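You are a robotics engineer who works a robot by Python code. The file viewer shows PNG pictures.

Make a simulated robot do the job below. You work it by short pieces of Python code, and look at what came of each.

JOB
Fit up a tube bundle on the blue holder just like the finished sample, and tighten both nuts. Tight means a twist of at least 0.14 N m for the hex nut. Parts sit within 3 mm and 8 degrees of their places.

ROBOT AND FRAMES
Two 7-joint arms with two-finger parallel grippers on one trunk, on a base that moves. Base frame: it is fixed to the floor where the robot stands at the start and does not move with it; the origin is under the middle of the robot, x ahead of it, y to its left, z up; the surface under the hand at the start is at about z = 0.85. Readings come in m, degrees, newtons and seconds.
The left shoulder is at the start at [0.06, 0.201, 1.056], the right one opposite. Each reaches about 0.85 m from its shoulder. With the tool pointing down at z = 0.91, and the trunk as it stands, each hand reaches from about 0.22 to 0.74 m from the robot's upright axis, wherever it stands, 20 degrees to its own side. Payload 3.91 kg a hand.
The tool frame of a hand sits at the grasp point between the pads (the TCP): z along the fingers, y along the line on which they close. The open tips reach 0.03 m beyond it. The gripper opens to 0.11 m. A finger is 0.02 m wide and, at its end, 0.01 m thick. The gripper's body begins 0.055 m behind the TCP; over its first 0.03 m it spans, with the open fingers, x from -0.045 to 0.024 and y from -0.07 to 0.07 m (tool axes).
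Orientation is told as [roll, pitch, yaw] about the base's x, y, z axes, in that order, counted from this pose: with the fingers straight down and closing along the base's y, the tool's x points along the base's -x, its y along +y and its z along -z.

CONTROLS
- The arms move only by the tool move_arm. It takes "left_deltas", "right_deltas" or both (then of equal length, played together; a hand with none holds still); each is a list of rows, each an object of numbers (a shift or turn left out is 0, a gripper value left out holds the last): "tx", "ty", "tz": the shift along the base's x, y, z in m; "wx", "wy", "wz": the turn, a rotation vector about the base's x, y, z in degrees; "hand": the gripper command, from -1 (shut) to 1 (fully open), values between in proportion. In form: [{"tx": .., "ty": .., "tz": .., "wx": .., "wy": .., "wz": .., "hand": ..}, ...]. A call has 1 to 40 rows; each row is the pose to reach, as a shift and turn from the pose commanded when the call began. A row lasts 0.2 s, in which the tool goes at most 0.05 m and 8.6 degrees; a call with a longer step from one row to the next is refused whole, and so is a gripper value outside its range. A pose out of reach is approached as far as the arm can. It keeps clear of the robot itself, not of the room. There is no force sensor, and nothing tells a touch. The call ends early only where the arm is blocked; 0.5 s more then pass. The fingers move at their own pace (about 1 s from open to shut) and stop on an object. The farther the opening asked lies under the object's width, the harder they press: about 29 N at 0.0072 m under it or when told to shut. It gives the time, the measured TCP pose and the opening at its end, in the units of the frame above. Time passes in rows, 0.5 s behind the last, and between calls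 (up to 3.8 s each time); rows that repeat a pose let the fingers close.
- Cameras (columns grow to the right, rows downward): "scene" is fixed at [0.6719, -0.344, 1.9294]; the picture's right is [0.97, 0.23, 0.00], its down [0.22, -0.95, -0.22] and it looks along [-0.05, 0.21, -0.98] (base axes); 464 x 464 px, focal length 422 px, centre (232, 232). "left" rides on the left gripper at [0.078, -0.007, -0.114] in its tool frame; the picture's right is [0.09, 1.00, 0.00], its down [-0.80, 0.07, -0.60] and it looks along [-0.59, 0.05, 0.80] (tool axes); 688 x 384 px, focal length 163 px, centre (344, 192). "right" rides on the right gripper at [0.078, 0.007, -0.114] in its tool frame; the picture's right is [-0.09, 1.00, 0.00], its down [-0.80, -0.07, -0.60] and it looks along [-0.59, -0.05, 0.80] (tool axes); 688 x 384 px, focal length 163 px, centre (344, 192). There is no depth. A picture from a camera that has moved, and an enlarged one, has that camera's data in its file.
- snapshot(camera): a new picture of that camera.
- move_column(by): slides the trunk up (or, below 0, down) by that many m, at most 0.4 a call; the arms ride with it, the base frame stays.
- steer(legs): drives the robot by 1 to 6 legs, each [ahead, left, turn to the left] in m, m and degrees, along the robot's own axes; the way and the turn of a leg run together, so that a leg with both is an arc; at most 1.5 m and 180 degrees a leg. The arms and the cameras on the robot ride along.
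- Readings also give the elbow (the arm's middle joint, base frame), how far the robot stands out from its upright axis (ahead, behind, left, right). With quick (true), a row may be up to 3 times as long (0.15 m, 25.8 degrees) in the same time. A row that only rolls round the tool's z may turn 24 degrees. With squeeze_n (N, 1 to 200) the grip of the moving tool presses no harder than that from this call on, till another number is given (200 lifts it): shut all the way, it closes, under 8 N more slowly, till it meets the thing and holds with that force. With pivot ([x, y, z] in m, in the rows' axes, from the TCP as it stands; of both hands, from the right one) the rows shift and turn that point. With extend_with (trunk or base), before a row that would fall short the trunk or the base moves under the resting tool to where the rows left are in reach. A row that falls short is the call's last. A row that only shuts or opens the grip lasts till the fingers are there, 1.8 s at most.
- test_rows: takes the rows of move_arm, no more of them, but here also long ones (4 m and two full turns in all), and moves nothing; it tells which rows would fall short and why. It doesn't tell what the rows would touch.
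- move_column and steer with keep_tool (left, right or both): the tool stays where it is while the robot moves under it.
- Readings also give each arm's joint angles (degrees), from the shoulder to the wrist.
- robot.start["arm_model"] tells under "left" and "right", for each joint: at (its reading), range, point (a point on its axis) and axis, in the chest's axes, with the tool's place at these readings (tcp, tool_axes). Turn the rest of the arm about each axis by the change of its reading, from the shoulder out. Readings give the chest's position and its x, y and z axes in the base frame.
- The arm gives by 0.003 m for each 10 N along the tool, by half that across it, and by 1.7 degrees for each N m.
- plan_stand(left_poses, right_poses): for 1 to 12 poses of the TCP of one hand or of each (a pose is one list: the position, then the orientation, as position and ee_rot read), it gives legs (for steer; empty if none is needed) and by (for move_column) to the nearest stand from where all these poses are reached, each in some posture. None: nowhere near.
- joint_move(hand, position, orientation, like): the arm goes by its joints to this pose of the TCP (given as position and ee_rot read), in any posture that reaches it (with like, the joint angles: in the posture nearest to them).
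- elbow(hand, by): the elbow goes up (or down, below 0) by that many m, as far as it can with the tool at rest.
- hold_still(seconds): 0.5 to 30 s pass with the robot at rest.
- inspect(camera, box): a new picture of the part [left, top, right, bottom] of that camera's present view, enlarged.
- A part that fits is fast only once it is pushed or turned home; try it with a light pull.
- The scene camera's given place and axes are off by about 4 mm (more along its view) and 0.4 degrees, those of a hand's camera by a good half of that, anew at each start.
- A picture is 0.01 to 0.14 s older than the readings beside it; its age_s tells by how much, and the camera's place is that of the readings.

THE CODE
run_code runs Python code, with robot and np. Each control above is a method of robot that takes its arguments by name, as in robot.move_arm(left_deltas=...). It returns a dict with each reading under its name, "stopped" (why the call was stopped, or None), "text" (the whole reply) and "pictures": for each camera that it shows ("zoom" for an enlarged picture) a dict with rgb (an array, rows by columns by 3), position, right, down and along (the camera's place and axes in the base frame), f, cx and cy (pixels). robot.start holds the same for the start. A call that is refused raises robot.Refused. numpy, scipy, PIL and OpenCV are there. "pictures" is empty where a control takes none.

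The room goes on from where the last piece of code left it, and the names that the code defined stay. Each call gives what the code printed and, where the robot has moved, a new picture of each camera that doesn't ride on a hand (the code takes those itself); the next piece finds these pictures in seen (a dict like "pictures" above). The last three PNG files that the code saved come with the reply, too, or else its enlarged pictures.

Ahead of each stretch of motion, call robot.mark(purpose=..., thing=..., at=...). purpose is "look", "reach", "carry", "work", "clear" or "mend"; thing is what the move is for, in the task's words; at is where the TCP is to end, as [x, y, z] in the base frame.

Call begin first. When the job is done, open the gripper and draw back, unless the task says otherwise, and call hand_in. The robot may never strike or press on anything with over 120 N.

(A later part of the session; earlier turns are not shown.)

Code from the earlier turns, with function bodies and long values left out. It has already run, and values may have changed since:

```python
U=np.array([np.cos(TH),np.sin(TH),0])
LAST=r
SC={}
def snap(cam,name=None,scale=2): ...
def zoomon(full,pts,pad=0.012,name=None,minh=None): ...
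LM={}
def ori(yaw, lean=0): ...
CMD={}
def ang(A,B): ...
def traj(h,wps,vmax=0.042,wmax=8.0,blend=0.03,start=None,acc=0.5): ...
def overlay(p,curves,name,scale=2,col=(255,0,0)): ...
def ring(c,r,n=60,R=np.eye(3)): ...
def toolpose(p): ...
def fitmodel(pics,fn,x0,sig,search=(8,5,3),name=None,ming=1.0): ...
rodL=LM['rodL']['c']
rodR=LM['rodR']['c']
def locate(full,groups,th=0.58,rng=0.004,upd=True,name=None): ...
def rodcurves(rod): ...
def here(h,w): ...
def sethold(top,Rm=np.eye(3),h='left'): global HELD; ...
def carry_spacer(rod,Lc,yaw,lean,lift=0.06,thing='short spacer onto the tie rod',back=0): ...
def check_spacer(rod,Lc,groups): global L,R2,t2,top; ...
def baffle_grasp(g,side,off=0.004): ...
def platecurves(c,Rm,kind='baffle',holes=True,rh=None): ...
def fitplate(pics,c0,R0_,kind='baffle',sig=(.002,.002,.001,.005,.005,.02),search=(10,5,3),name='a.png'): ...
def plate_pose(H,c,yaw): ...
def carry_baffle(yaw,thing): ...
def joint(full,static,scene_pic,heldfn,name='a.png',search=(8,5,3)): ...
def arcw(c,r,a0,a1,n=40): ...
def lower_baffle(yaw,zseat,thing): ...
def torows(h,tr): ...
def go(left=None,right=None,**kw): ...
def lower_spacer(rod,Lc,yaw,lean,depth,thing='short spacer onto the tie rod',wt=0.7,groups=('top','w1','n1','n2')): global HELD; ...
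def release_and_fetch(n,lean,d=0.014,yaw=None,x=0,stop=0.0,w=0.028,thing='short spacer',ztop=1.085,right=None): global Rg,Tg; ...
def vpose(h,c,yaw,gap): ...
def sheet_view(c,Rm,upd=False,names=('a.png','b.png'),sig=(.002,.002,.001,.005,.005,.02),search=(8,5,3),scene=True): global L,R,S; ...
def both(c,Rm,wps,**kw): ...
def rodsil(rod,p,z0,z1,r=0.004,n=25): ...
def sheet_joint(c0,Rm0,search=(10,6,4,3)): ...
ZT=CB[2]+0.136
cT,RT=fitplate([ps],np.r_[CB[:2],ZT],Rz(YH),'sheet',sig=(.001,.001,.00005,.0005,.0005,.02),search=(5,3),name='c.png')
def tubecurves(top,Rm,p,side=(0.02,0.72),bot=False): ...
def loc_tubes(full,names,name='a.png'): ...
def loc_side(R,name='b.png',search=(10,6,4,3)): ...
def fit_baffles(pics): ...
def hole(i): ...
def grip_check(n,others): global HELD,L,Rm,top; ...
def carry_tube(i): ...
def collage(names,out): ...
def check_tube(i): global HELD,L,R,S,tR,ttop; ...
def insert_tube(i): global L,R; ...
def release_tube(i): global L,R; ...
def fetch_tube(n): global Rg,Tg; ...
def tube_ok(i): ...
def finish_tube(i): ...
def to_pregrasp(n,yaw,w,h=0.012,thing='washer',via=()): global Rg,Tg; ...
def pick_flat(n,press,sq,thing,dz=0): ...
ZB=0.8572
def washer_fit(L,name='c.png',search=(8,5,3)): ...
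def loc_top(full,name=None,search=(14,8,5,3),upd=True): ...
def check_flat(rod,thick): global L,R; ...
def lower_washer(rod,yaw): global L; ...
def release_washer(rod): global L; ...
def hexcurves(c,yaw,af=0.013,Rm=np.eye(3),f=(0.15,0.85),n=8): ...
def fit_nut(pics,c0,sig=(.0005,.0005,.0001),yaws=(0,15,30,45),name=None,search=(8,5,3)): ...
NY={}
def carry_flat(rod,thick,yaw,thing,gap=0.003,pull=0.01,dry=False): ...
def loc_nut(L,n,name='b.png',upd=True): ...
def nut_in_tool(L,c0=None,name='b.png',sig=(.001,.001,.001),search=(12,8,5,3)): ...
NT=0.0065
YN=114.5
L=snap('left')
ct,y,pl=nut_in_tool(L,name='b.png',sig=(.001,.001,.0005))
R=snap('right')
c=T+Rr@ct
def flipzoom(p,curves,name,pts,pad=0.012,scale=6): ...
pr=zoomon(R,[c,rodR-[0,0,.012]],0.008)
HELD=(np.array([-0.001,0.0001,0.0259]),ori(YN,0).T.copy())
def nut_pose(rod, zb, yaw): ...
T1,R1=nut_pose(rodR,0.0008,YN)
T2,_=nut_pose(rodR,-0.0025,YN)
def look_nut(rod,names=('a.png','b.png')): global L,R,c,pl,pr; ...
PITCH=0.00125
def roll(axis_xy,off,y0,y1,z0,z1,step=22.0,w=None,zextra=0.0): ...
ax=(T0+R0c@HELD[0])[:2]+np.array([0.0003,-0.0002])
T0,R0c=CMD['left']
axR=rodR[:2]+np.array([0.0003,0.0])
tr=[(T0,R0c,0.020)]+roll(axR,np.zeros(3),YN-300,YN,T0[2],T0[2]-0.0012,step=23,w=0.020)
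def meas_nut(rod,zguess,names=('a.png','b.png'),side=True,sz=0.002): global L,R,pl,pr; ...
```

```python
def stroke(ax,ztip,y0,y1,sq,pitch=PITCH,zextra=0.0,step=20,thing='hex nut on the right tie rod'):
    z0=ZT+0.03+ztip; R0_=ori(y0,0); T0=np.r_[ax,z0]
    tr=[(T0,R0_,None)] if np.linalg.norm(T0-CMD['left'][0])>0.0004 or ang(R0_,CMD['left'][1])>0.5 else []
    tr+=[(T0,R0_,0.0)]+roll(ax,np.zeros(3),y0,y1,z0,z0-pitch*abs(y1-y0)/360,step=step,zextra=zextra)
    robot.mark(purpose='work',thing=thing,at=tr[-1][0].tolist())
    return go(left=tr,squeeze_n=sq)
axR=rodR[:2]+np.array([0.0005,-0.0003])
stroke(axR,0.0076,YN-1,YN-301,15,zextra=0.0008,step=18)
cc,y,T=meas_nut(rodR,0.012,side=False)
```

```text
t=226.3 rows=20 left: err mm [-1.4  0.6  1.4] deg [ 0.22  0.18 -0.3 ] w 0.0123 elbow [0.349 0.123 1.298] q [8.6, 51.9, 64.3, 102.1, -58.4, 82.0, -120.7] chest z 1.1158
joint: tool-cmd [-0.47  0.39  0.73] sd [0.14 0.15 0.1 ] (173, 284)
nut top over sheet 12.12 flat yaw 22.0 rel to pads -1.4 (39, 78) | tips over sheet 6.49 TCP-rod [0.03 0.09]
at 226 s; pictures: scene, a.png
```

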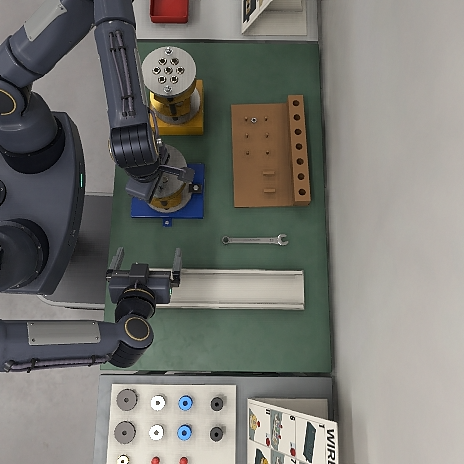

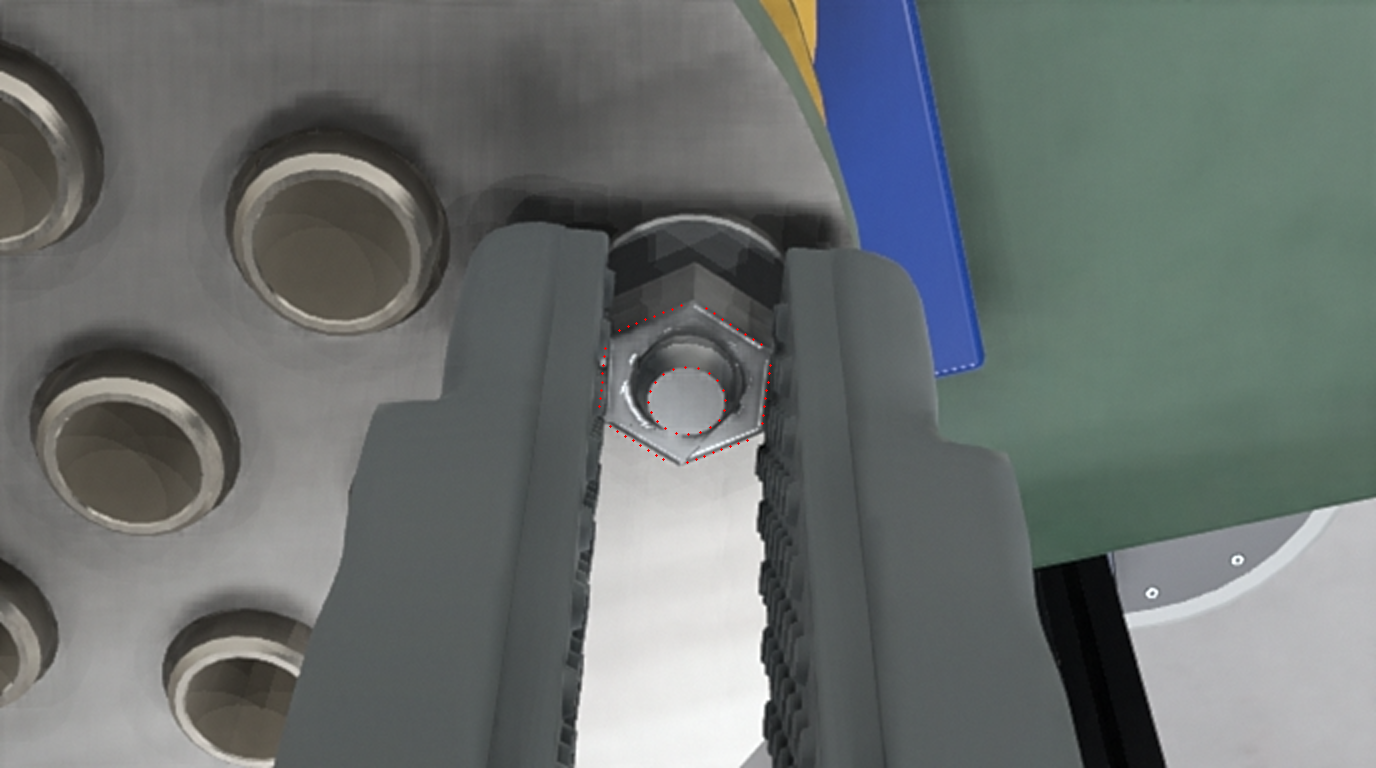

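```python
def back(ax,ztip,y0,y1,thing='hex nut on the right tie rod'):
    T0,R0c=CMD['left']
    tr=[(T0,R0c,0.020)]+roll(ax,np.zeros(3),y0,y1,T0[2],ZT+0.03+ztip,step=23,w=0.020)
    robot.mark(purpose='work',thing=thing,at=tr[-1][0].tolist())
    return go(left=tr)
back(axR,0.0064,YN-301,YN-1)
cc,y,T=meas_nut(rodR,0.012)
```

```text
t=230.1 rows=15 left: err mm [-1.4  0.8  0.6] deg [ 0.22 -0.01 -0.  ] w 0.0204 elbow [0.238 0.029 1.415] q [-30.9, 32.9, 4.3, 102.2, -22.2, 58.9, 151.5] chest z 1.1163
joint: tool-cmd [-0.44  0.48 -0.15] sd [0.14 0.14 0.09] (140, 284)
nut top over sheet 11.35 flat yaw 24.0 rel to pads 0.4 (34, 78) | tips over sheet 6.25 TCP-rod [0.06 0.18]
joint: tool-cmd [-0.06 -1.87  1.79] sd [0.31 0.23 0.26] (184, 200)
at 230 s; pictures: scene, a.png, b.png
```

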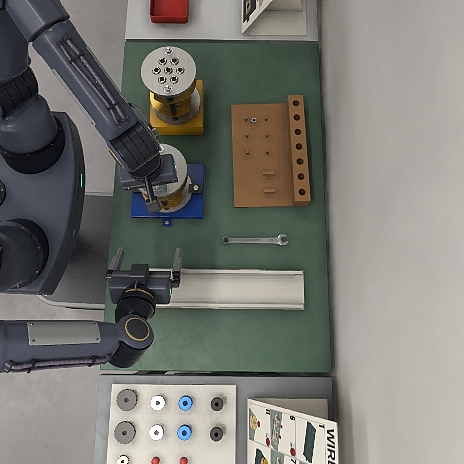

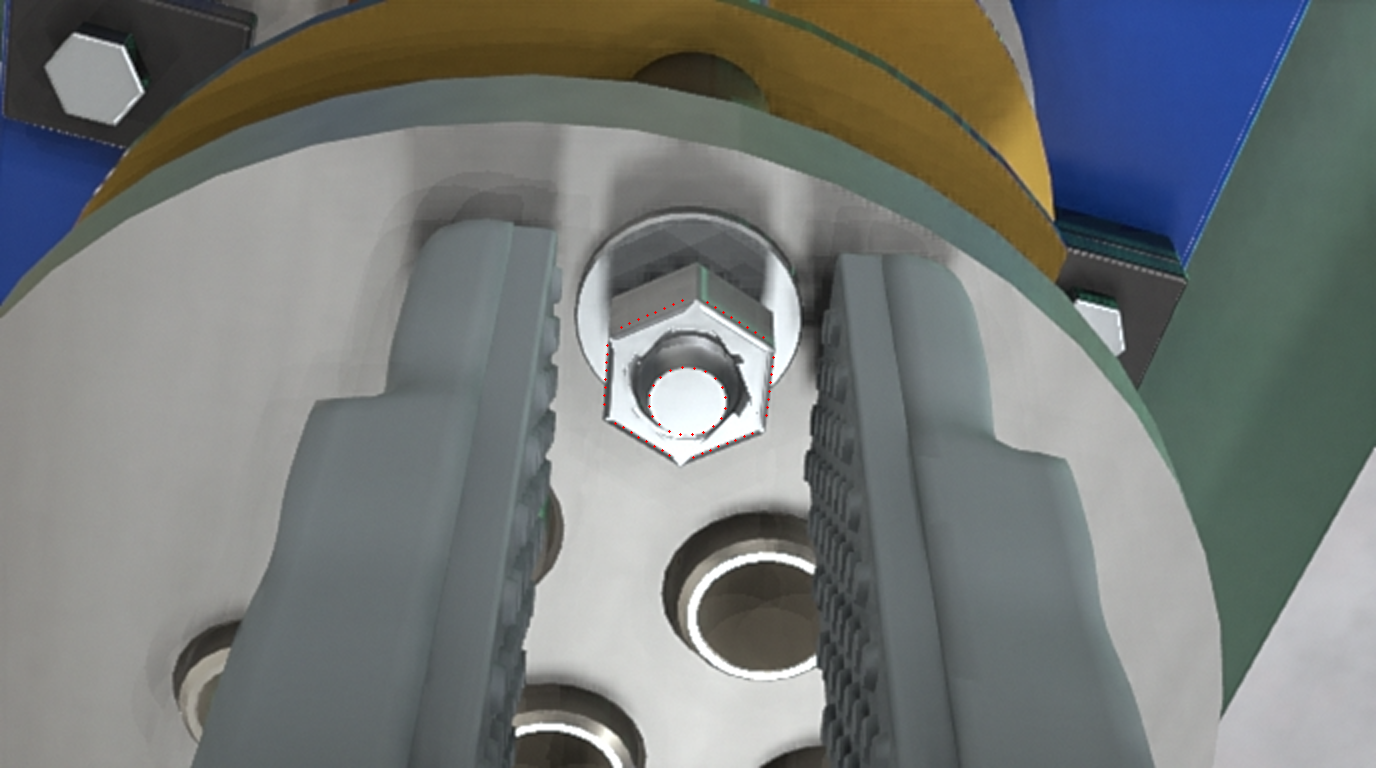

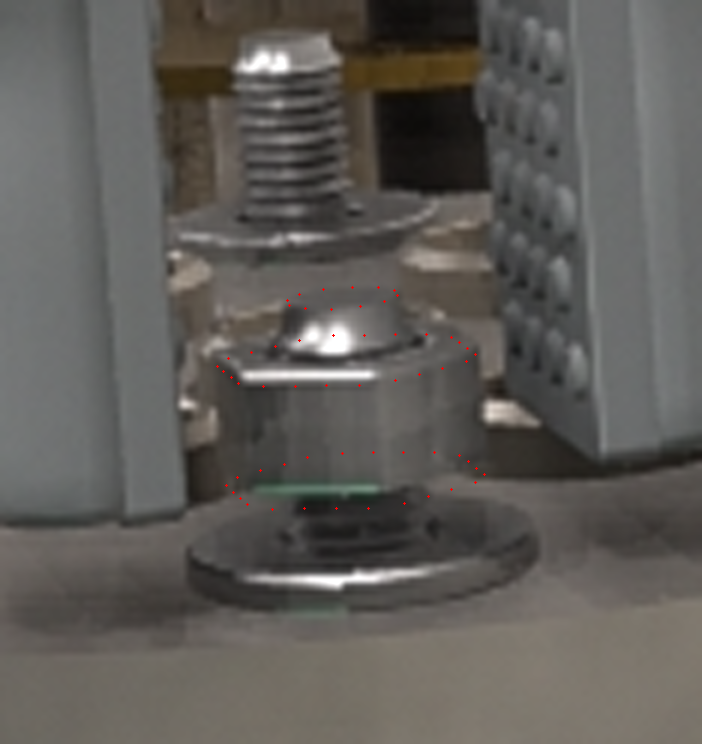

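```python
Y0=YN-1; Y1=Y0-300
for i in range(3):
    r=stroke(axR,0.0064,Y0,Y1,15,step=23)
    assert abs(r['left_grip_width']-0.0123)<0.0005
    back(axR,0.0064 if i<2 else 0.0056,Y1,Y0)
    cc,y,T=meas_nut(rodR,0.011-0.00104*i,side=(i==2))
```

```text
t=234.2 rows=15 left: err mm [-0.3 -0.9  0.4] deg [ 0.32  0.16 -0.2 ] w 0.0126 elbow [0.35  0.124 1.297] q [8.6, 52.1, 64.2, 102.2, -58.5, 82.0, -120.5] chest z 1.1161
t=238.3 rows=15 left: err mm [-0.4 -1.  -0.3] deg [-0.05 -0.13  0.2 ] w 0.0202 elbow [0.238 0.026 1.416] q [-31.1, 32.7, 4.1, 102.4, -22.0, 58.5, 151.7] chest z 1.1157
joint: tool-cmd [-0.58  0.27 -0.18] sd [0.14 0.14 0.09] (151, 284)
nut top over sheet 10.35 flat yaw 22.8 rel to pads -1.1 (34, 78) | tips over sheet 6.22 TCP-rod [-0.08 -0.03]
t=242.4 rows=15 left: err mm [-0.6 -0.8  0.6] deg [ 0.19 -0.12 -0.1 ] w 0.0123 elbow [0.35  0.124 1.299] q [8.7, 51.8, 64.3, 102.4, -58.5, 81.8, -120.3] chest z 1.1161
t=246.2 rows=15 left: err mm [-0.3 -1.1 -0.3] deg [ 0.05  0.13 -0.1 ] w 0.0206 elbow [0.24  0.026 1.413] q [-31.2, 32.8, 3.8, 102.1, -21.6, 58.8, 151.0] chest z 1.1164
joint: tool-cmd [-0.37  0.11 -0.03] sd [0.15 0.14 0.09] (145, 284)
nut top over sheet 9.27 flat yaw 23.9 rel to pads 0.3 (33, 78) | tips over sheet 6.37 TCP-rod [ 0.13 -0.19]
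t=250.3 rows=15 left: err mm [-0.4 -0.8  0.1] deg [ 0.2  -0.02 -0.2 ] w 0.0125 elbow [0.349 0.125 1.298] q [8.9, 52.1, 64.5, 102.5, -58.8, 81.9, -120.3] chest z 1.1164
t=254.2 rows=15 left: err mm [-0.7 -1.   1.3] deg [-0.04  0.09  0.3 ] w 0.0204 elbow [0.241 0.03  1.412] q [-30.6, 33.0, 4.7, 102.0, -22.2, 59.0, 151.9] chest z 1.1154
joint: tool-cmd [-0.   -0.52  0.19] sd [0.14 0.14 0.09] (143, 284)
nut top over sheet 8.36 flat yaw 23.0 rel to pads -0.9 (32, 78) | tips over sheet 5.79 TCP-rod [ 0.5  -0.82]
joint: tool-cmd [-0.06 -1.93  1.76] sd [0.31 0.23 0.26] (185, 200)
at 254 s; pictures: scene, a.png, b.png
```

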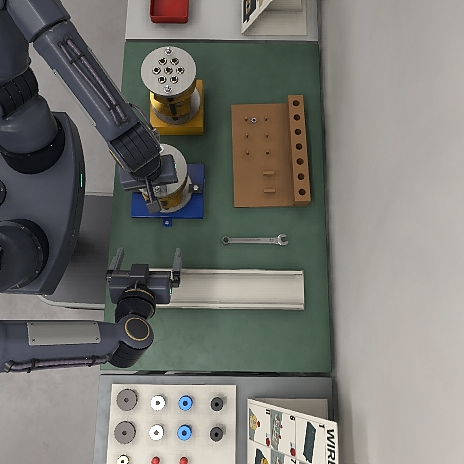

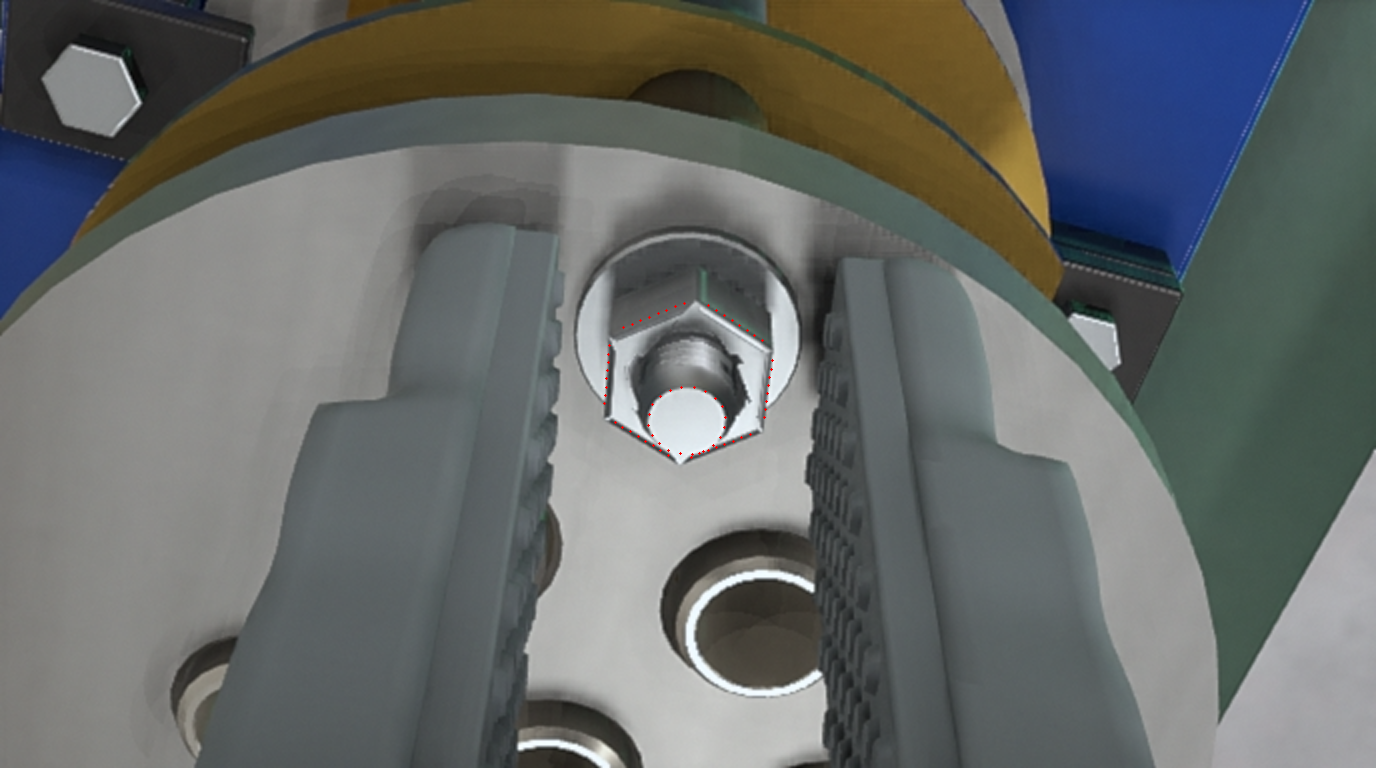

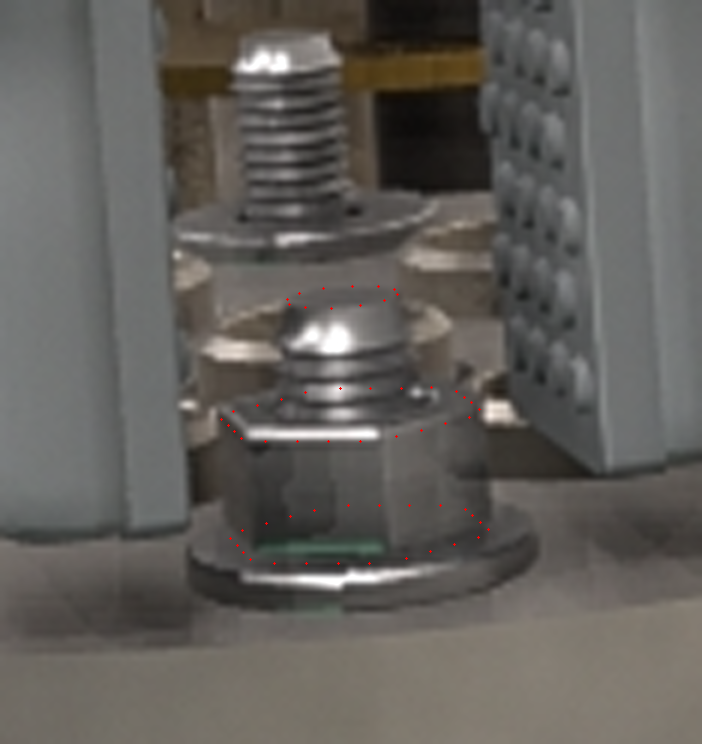

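```python
print([round(np.linalg.norm((hole(i)-rodR)[:2])*1000,1) for i in range(7)])
def turn_on(ax,dy,dz,step=10,thing='hex nut on the right tie rod'):
    global YC
    z0=CMD['left'][0][2]; tr=roll(ax,np.zeros(3),YC,YC-dy,z0,z0-dz,step=step); YC-=dy
    robot.mark(purpose='work',thing=thing,at=tr[-1][0].tolist())
    return go(left=tr)
r=stroke(axR,0.0050,Y0,Y0-170,200,step=20); YC=Y0-170
cc,y,T=meas_nut(rodR,0.0085,side=False,sz=0.0005)
```

```text
[np.float64(50.0), np.float64(57.3), np.float64(75.6), np.float64(75.6), np.float64(57.3), np.float64(29.3), np.float64(29.3)]
t=257.3 rows=12 left: err mm [-0.9  0.7 -0.1] deg [ 0.33  0.22 -0.2 ] w 0.0118 elbow [0.3   0.089 1.37 ] q [-5.0, 39.5, 40.2, 102.2, -42.9, 68.6, -1.9] chest z 1.1158
joint: tool-cmd [-0.95  0.45 -0.16] sd [0.13 0.13 0.08] (233, 284)
nut top over sheet 7.73 flat yaw 35.3 rel to pads 1.9 (32, 78) | tips over sheet 4.25 TCP-rod [-0.45  0.15]
at 257 s; pictures: scene, a.png
```

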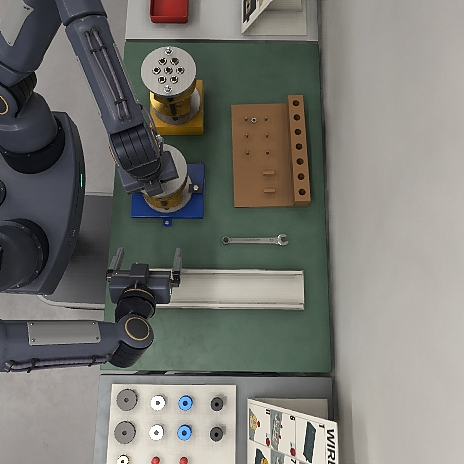

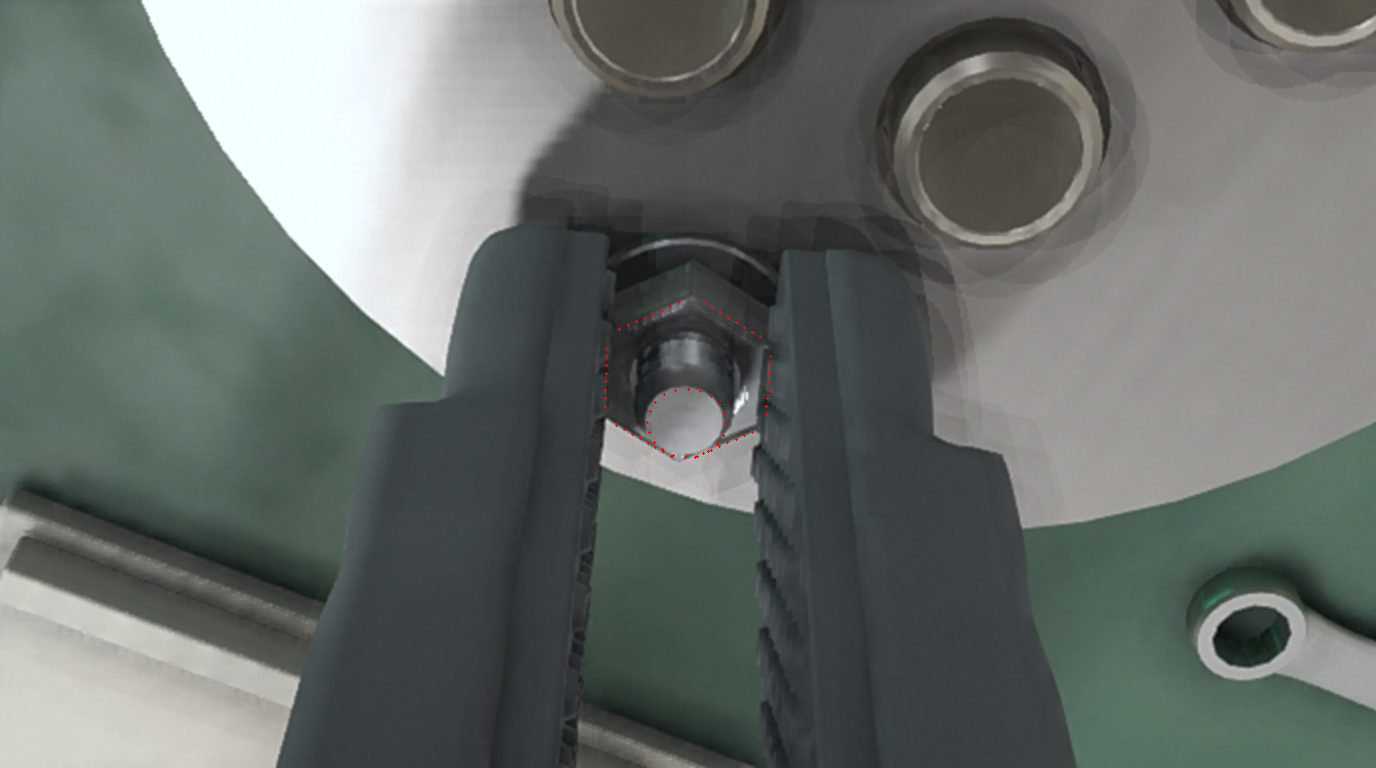

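```python
r=turn_on(axR,20,0.0)
cc,y,T=meas_nut(rodR,0.008,side=False,sz=0.0005)
```

```text
t=258.2 rows=3 left: err mm [-0.7  0.9 -0.2] deg [ 0.05  0.22 -0.4 ] w 0.0118 elbow [0.308 0.098 1.358] q [-1.7, 41.2, 45.0, 102.3, -45.6, 70.4, -19.9] chest z 1.1152
joint: tool-cmd [-0.57  0.83 -0.05] sd [0.13 0.13 0.08] (198, 284)
nut top over sheet 8.7 flat yaw 10.7 rel to pads -2.6 (30, 78) | tips over sheet 4.36 TCP-rod [-0.07  0.53]
at 258 s; pictures: scene, a.png
```

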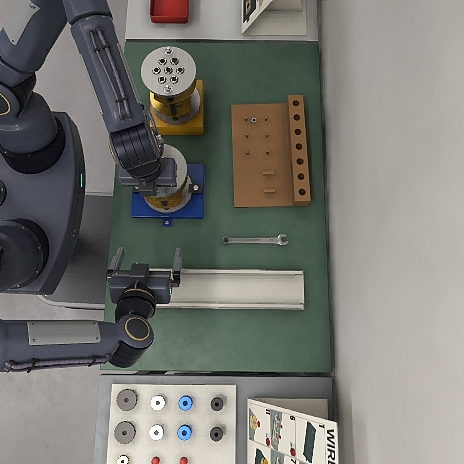

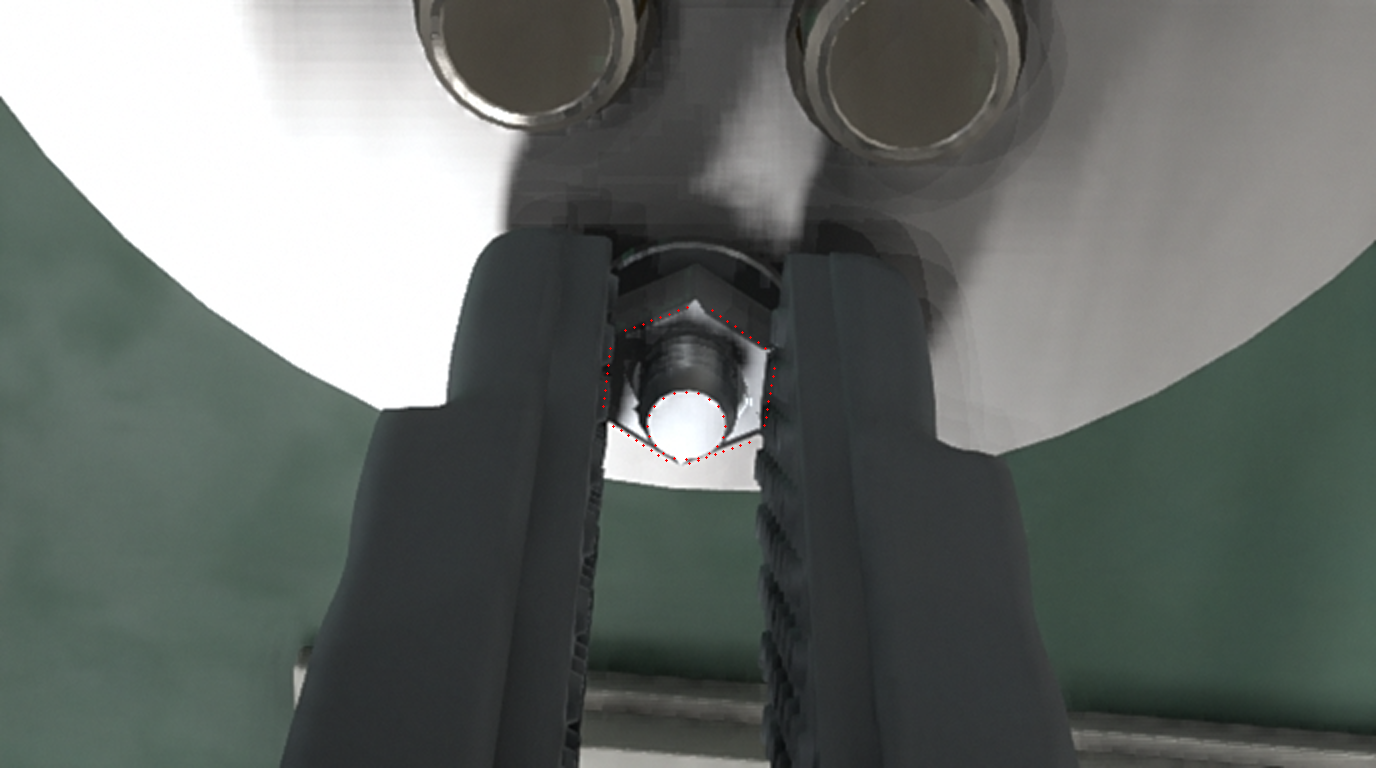

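```python
for i in range(3):
    r=turn_on(axR,30,0.0,step=12)
    cc,y,T=meas_nut(rodR,0.008,side=False,sz=0.0005)
    if r['left_grip_width']>0.0121: break
print(YC)
```

```text
t=259.3 rows=4 left: err mm [-0.5  0.8 -0.3] deg [0.28 0.23 0.  ] w 0.0118 elbow [0.317 0.104 1.343] q [1.1, 43.5, 49.8, 102.1, -48.8, 73.1, -47.1] chest z 1.1153
joint: tool-cmd [-0.42  0.68 -0.25] sd [0.13 0.13 0.08] (193, 284)
nut top over sheet 8.26 flat yaw 41.8 rel to pads -1.9 (32, 78) | tips over sheet 4.16 TCP-rod [0.08 0.38]
t=260.4 rows=4 left: err mm [0.2 0.3 0.3] deg [0.29 0.28 0.2 ] w 0.0119 elbow [0.332 0.112 1.325] q [4.6, 46.9, 56.1, 102.1, -53.0, 76.6, -74.0] chest z 1.1153
joint: tool-cmd [-0.39  0.55 -0.46] sd [0.13 0.13 0.08] (221, 284)
nut top over sheet 8.2 flat yaw 20.0 rel to pads 6.3 (27, 78) | tips over sheet 3.95 TCP-rod [0.11 0.25]
t=261.5 rows=4 left: err mm [-0.3  0.5  0.1] deg [ 0.02 -0.1   0.2 ] w 0.0136 elbow [0.343 0.121 1.306] q [7.6, 50.0, 61.6, 102.6, -56.7, 79.6, -101.2] chest z 1.1152
joint: tool-cmd [-0.95  0.52 -0.28] sd [0.13 0.14 0.09] (216, 284)
nut top over sheet 8.15 flat yaw 59.2 rel to pads 15.4 (35, 78) | tips over sheet 4.13 TCP-rod [-0.45  0.22]
-166.5
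at 262 s; pictures: scene, a.png
```

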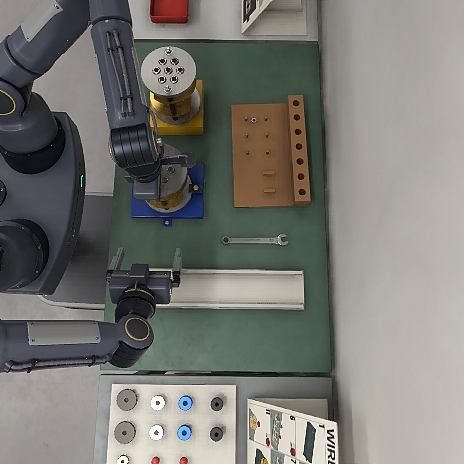

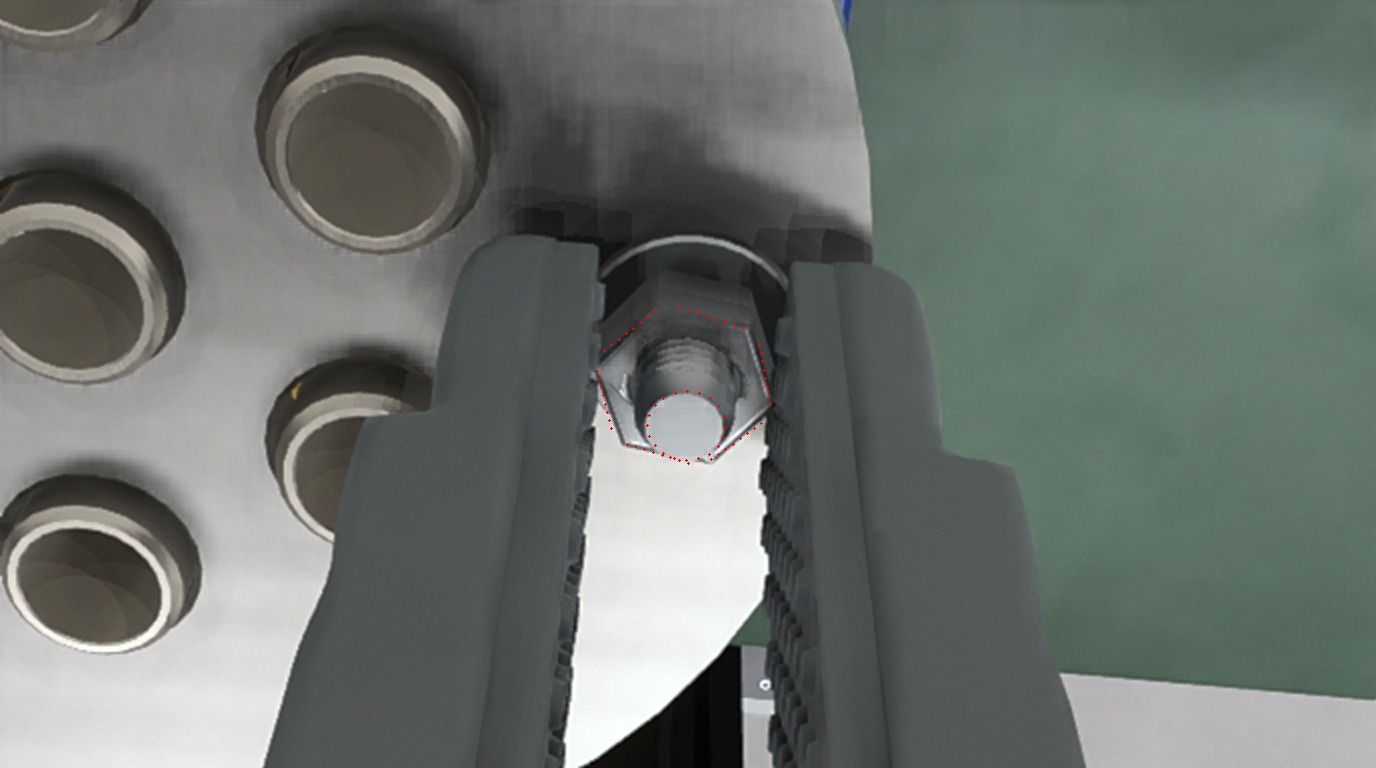

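```python
def freepose(L):
    p=zoomon(L,ring(cT,0.065),0.003); key=('left',L['stop']); x0=SC[key].copy()
    cs=[ring(cT,0.065,140)]+[ring(hole(i)+[0,0,.0039],0.0061,16) for i in range(7)]+[ring(r,0.003,16) for r in (rodL,rodR)]
    def fn(x,p_): SC[key]=x; return cs
    x,sd,k=fitmodel([p],fn,x0,np.r_[[.001]*3,np.radians([.05,.05,1.0])],(5,3,3)); SC[key]=x
    T,Rr=toolpose(L); SC[key]=x0
    return round(np.degrees(np.arctan2(Rr[1,1],Rr[0,1])),2),round(np.degrees(sd[5]),2)
ya=freepose(L); qa=LAST['left_joint angles']
robot.mark(purpose='clear',thing='hex nut on the right tie rod',at=CMD['left'][0].tolist())
go(left=here('left',0.0172))
cc,y,T=meas_nut(rodR,0.008,side=False,sz=0.0005); print('hand yaw loaded/free',ya,freepose(L))
```

```text
t=262.3 rows=1 left: err mm [-0.8  1.5  1.3] deg [ 0.02 -0.1   0.2 ] w 0.0175 elbow [0.342 0.121 1.308] q [7.6, 49.9, 61.6, 102.5, -56.7, 79.7, -101.4] chest z 1.1152
joint: tool-cmd [-0.88  1.04  0.22] sd [0.13 0.14 0.09] (203, 284)
nut top over sheet 8.03 flat yaw 6.5 rel to pads 22.8 (39, 78) | tips over sheet 4.63 TCP-rod [-0.38  0.74]
hand yaw loaded/free (np.float64(-76.16), np.float64(0.07)) (np.float64(-76.28), np.float64(0.07))
at 262 s; pictures: scene, a.png
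```

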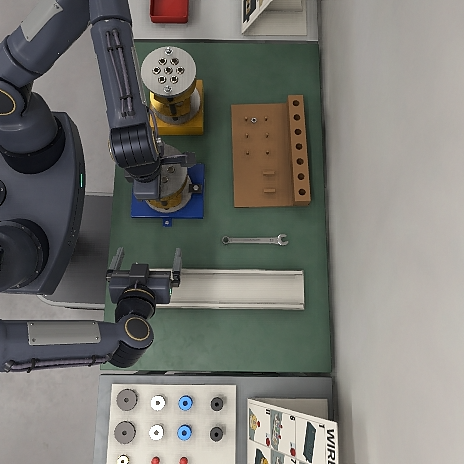

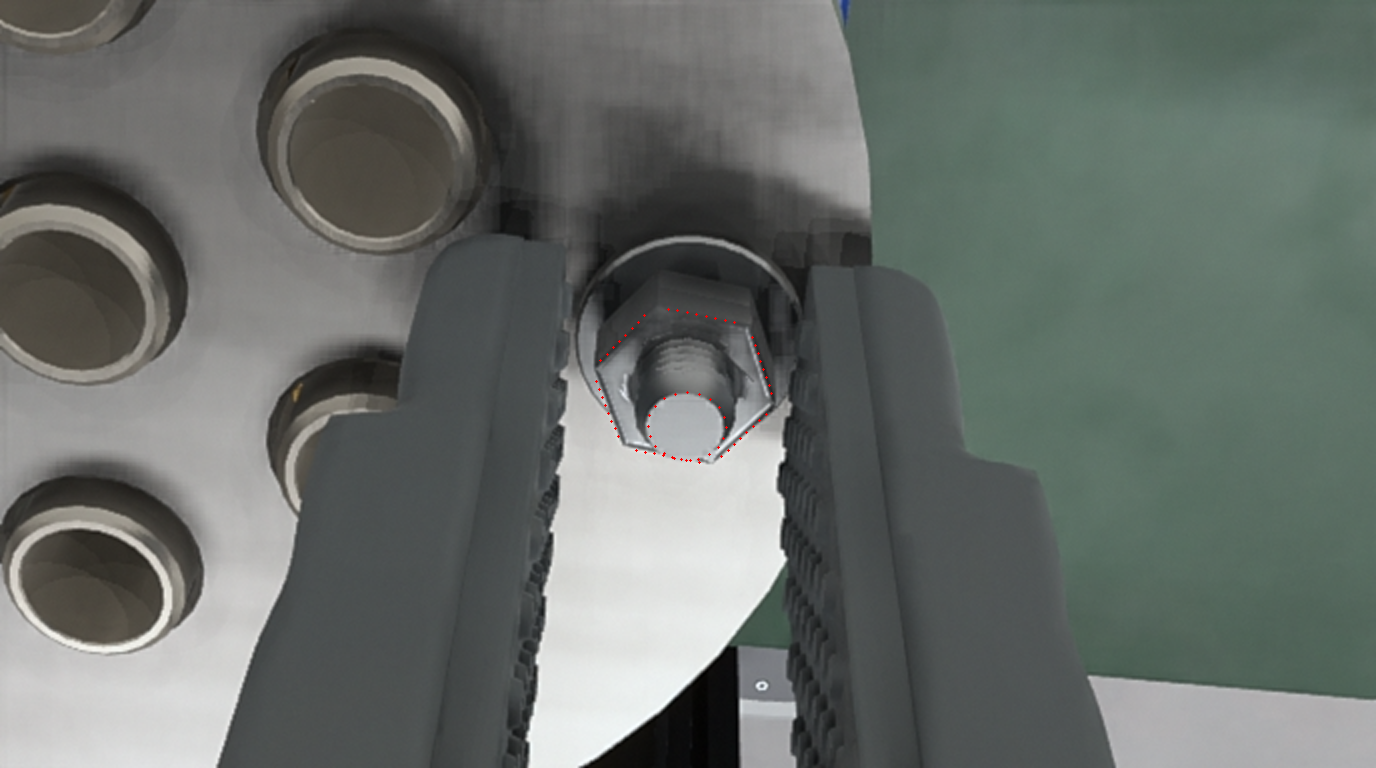

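```python
y2=NY['n2']+60-90
Rg=ori(y2,0); Tg=np.r_[LM['n2']['c'][:2],ZB+0.03]; T0=CMD['left'][0]
tr=traj('left',[dict(T=T0+[0,0,0.008],b=0),dict(T=np.r_[T0[:2],1.085],R=ori(YC+20,0),b=0.015,w=0.024),dict(T=np.r_[Tg[:2]-0.01*U[:2],1.05],R=ori(y2-45,0),b=0.07),dict(T=Tg+[0,0,0.042],R=Rg,b=0),dict(T=Tg+[0,0,0.022],v=0.015)],wmax=8.4)
print(len(tr)); print(np.round([np.r_[t[0],np.degrees(np.arctan2(t[1][1,1],t[1][0,1]))-90] for t in tr],3))
tx=robot.test_rows(left_deltas=torows('left',tr))['text']; print(tx); assert 'every row is in reach' in tx
robot.mark(purpose='reach',thing='second hex nut',at=Tg.tolist())
go(left=tr)
L=snap('left','a.png')
p=loc_nut(L,'n2',upd=False)
print(fit_nut([p],LM['n2']['c']), LM['n2']['c'])
```

```text
25
[[   0.441   -0.084    1.058 -163.643]
 [   0.441   -0.084    1.07  -155.827]
 [   0.442   -0.082    1.08  -147.632]
 [   0.45    -0.066    1.083 -139.438]
 [   0.461   -0.046    1.081 -131.243]
 [   0.472   -0.025    1.078 -123.049]
 [   0.482   -0.005    1.076 -114.854]
 [   0.493    0.016    1.073 -106.659]
 [   0.504    0.036    1.071  -98.465]
 [   0.515    0.057    1.068  -90.27 ]
 [   0.525    0.077    1.066  -82.076]
 [   0.536    0.098    1.064  -73.881]
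 [   0.547    0.118    1.061  -65.686]
 [   0.558    0.139    1.059  -57.492]
 [   0.568    0.159    1.056  -49.297]
 [   0.578    0.177    1.052  -41.103]
 [   0.586    0.192    1.044  -32.908]
 [   0.592    0.203    1.032  -24.713]
 [   0.598    0.211    1.017  -16.519]
 [   0.601    0.215    0.998   -8.324]
 [   0.603    0.215    0.976   -0.13 ]
 [   0.605    0.216    0.954    8.065]
 [   0.606    0.216    0.935   15.117]
 [   0.607    0.216    0.923   17.395]
 [   0.607    0.216    0.909   17.395]]
every row is in reach
t=267.7 rows=25 left: err mm [-1.4  0.4  0.2] deg [-0.13  0.07  0.  ] w 0.0235 elbow [0.364 0.156 1.246] q [17.7, 59.5, 21.7, 62.2, -43.2, 65.0, 20.8] chest z 1.1158
joint: tool-cmd [-0.68  0.58 -0.71] sd [0.14 0.14 0.11] (104, 198)
(array([0.6065, 0.2161, 0.8638]), np.float64(47.48901530193888), (78, 78)) [0.6065 0.2161 0.8637]
at 268 s; pictures: scene, 1b.png, b.png, c.png
```

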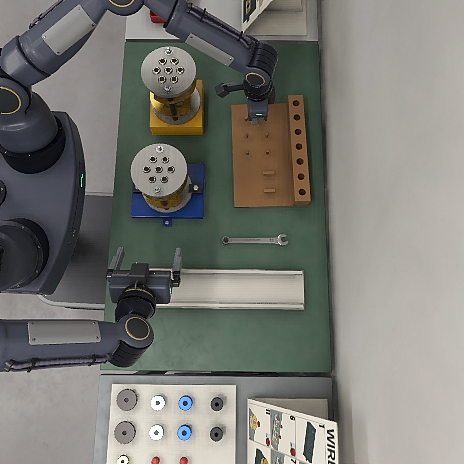

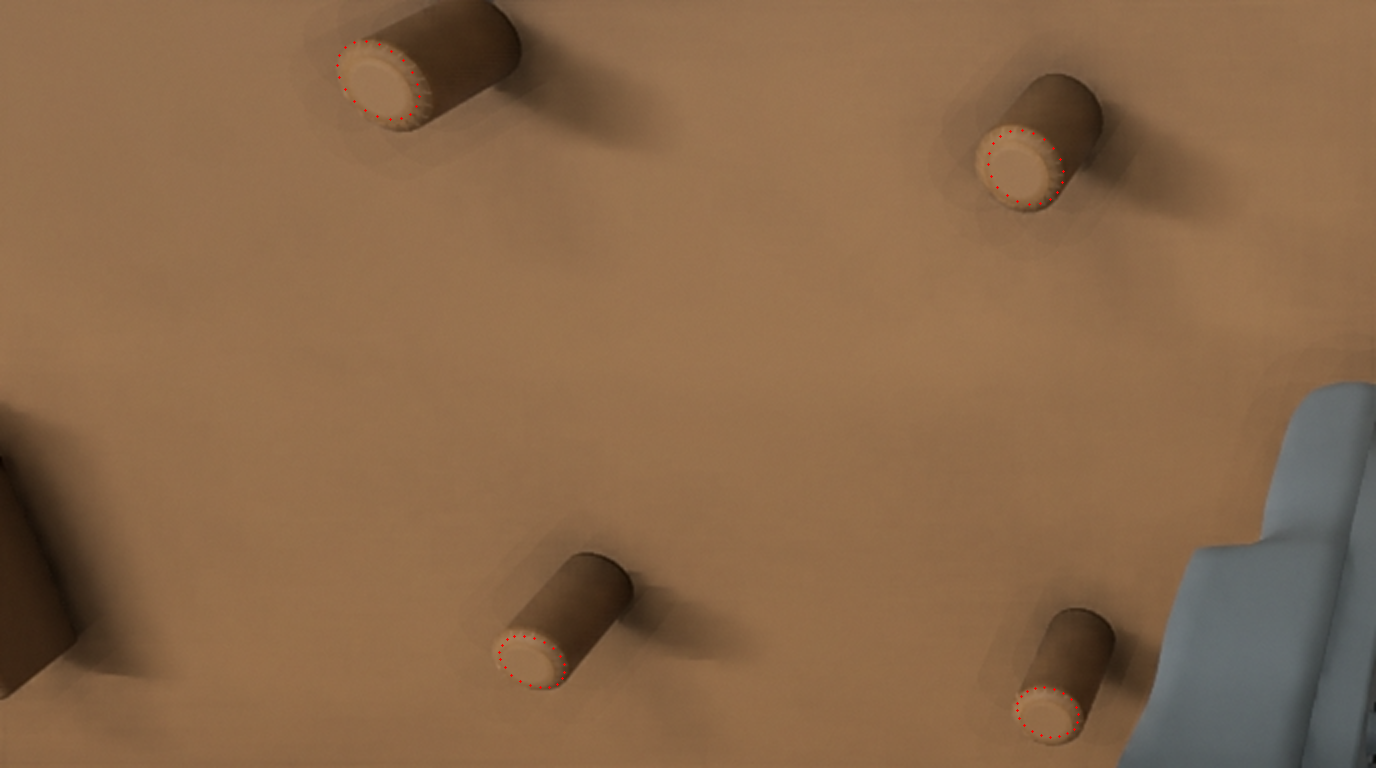

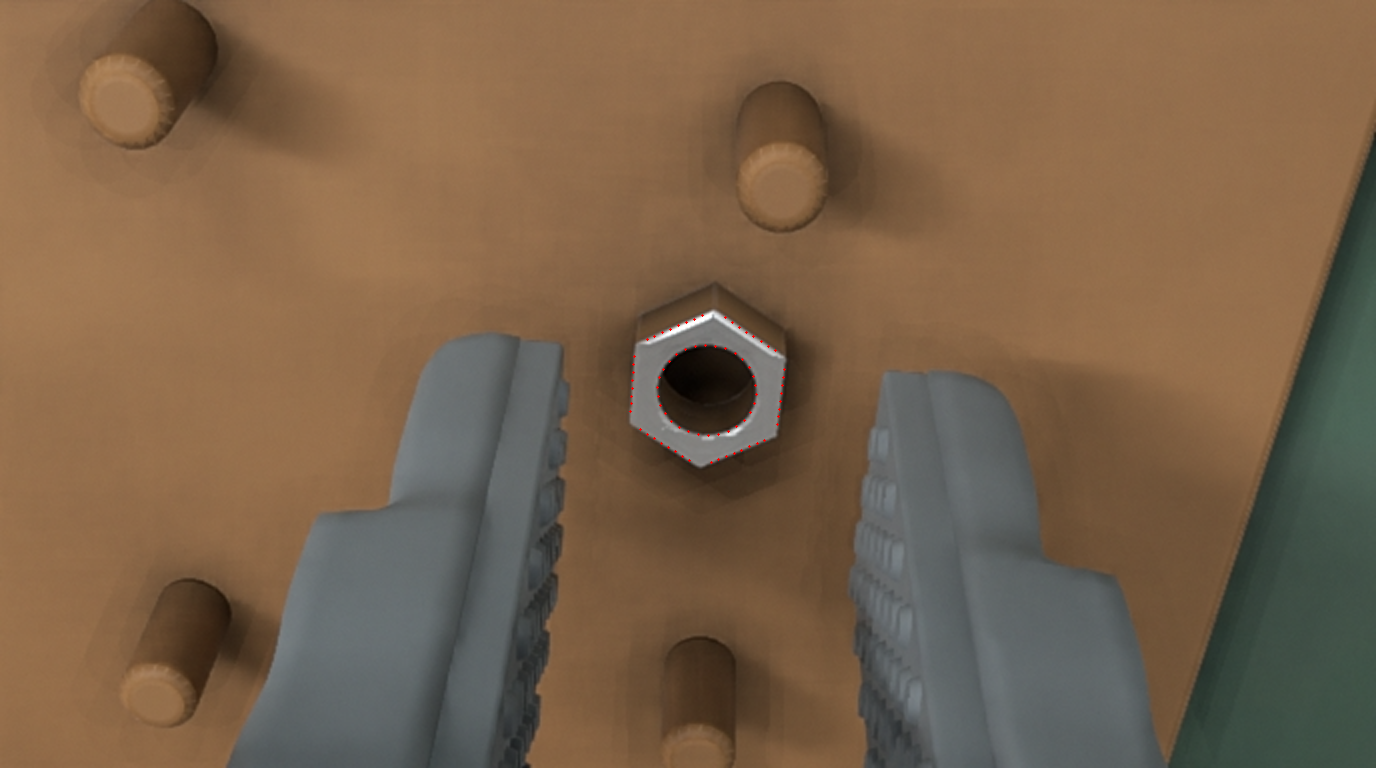

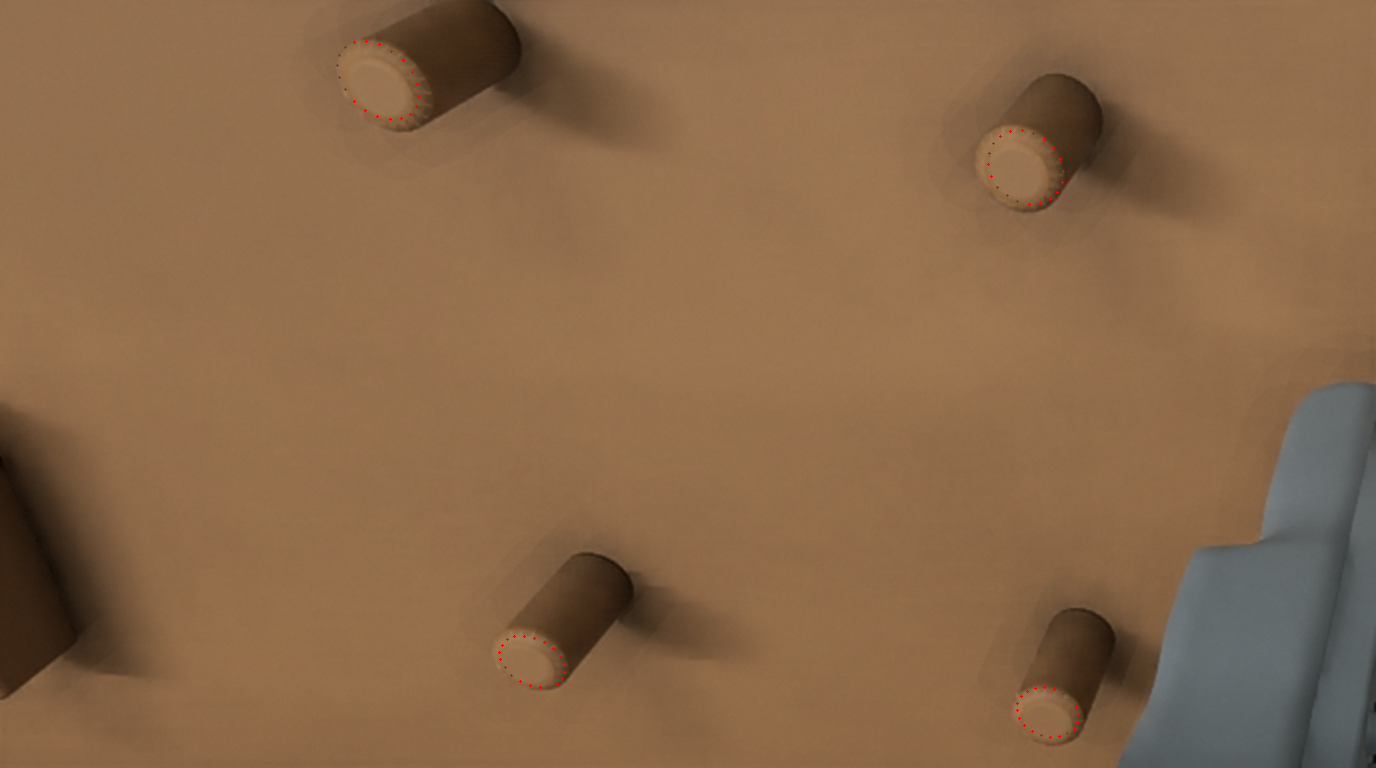

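```python
T,Rr=toolpose(L); CMD['left']=[T,CMD['left'][1]]
pick_flat('n2',0,15,'second hex nut',dz=0.0011)
L=snap('left'); ct,y,pl=nut_in_tool(L,[0,0,0.0248],sig=(.001,.0005,.0007))
```

```text
t=269.8 rows=5 left: err mm [0.1 0.7 1.5] deg [-0.06  0.19  0.  ] w 0.0124 elbow [0.369 0.154 1.237] q [17.9, 61.6, 20.9, 61.6, -43.6, 63.4, 20.8] chest z 1.1158
nut top in tool [ 0.3   0.08 24.78] yaw rel -0.1 (69, 78) world [0.6071 0.2182 0.8649]
at 270 s; pictures: scene, b.png
```

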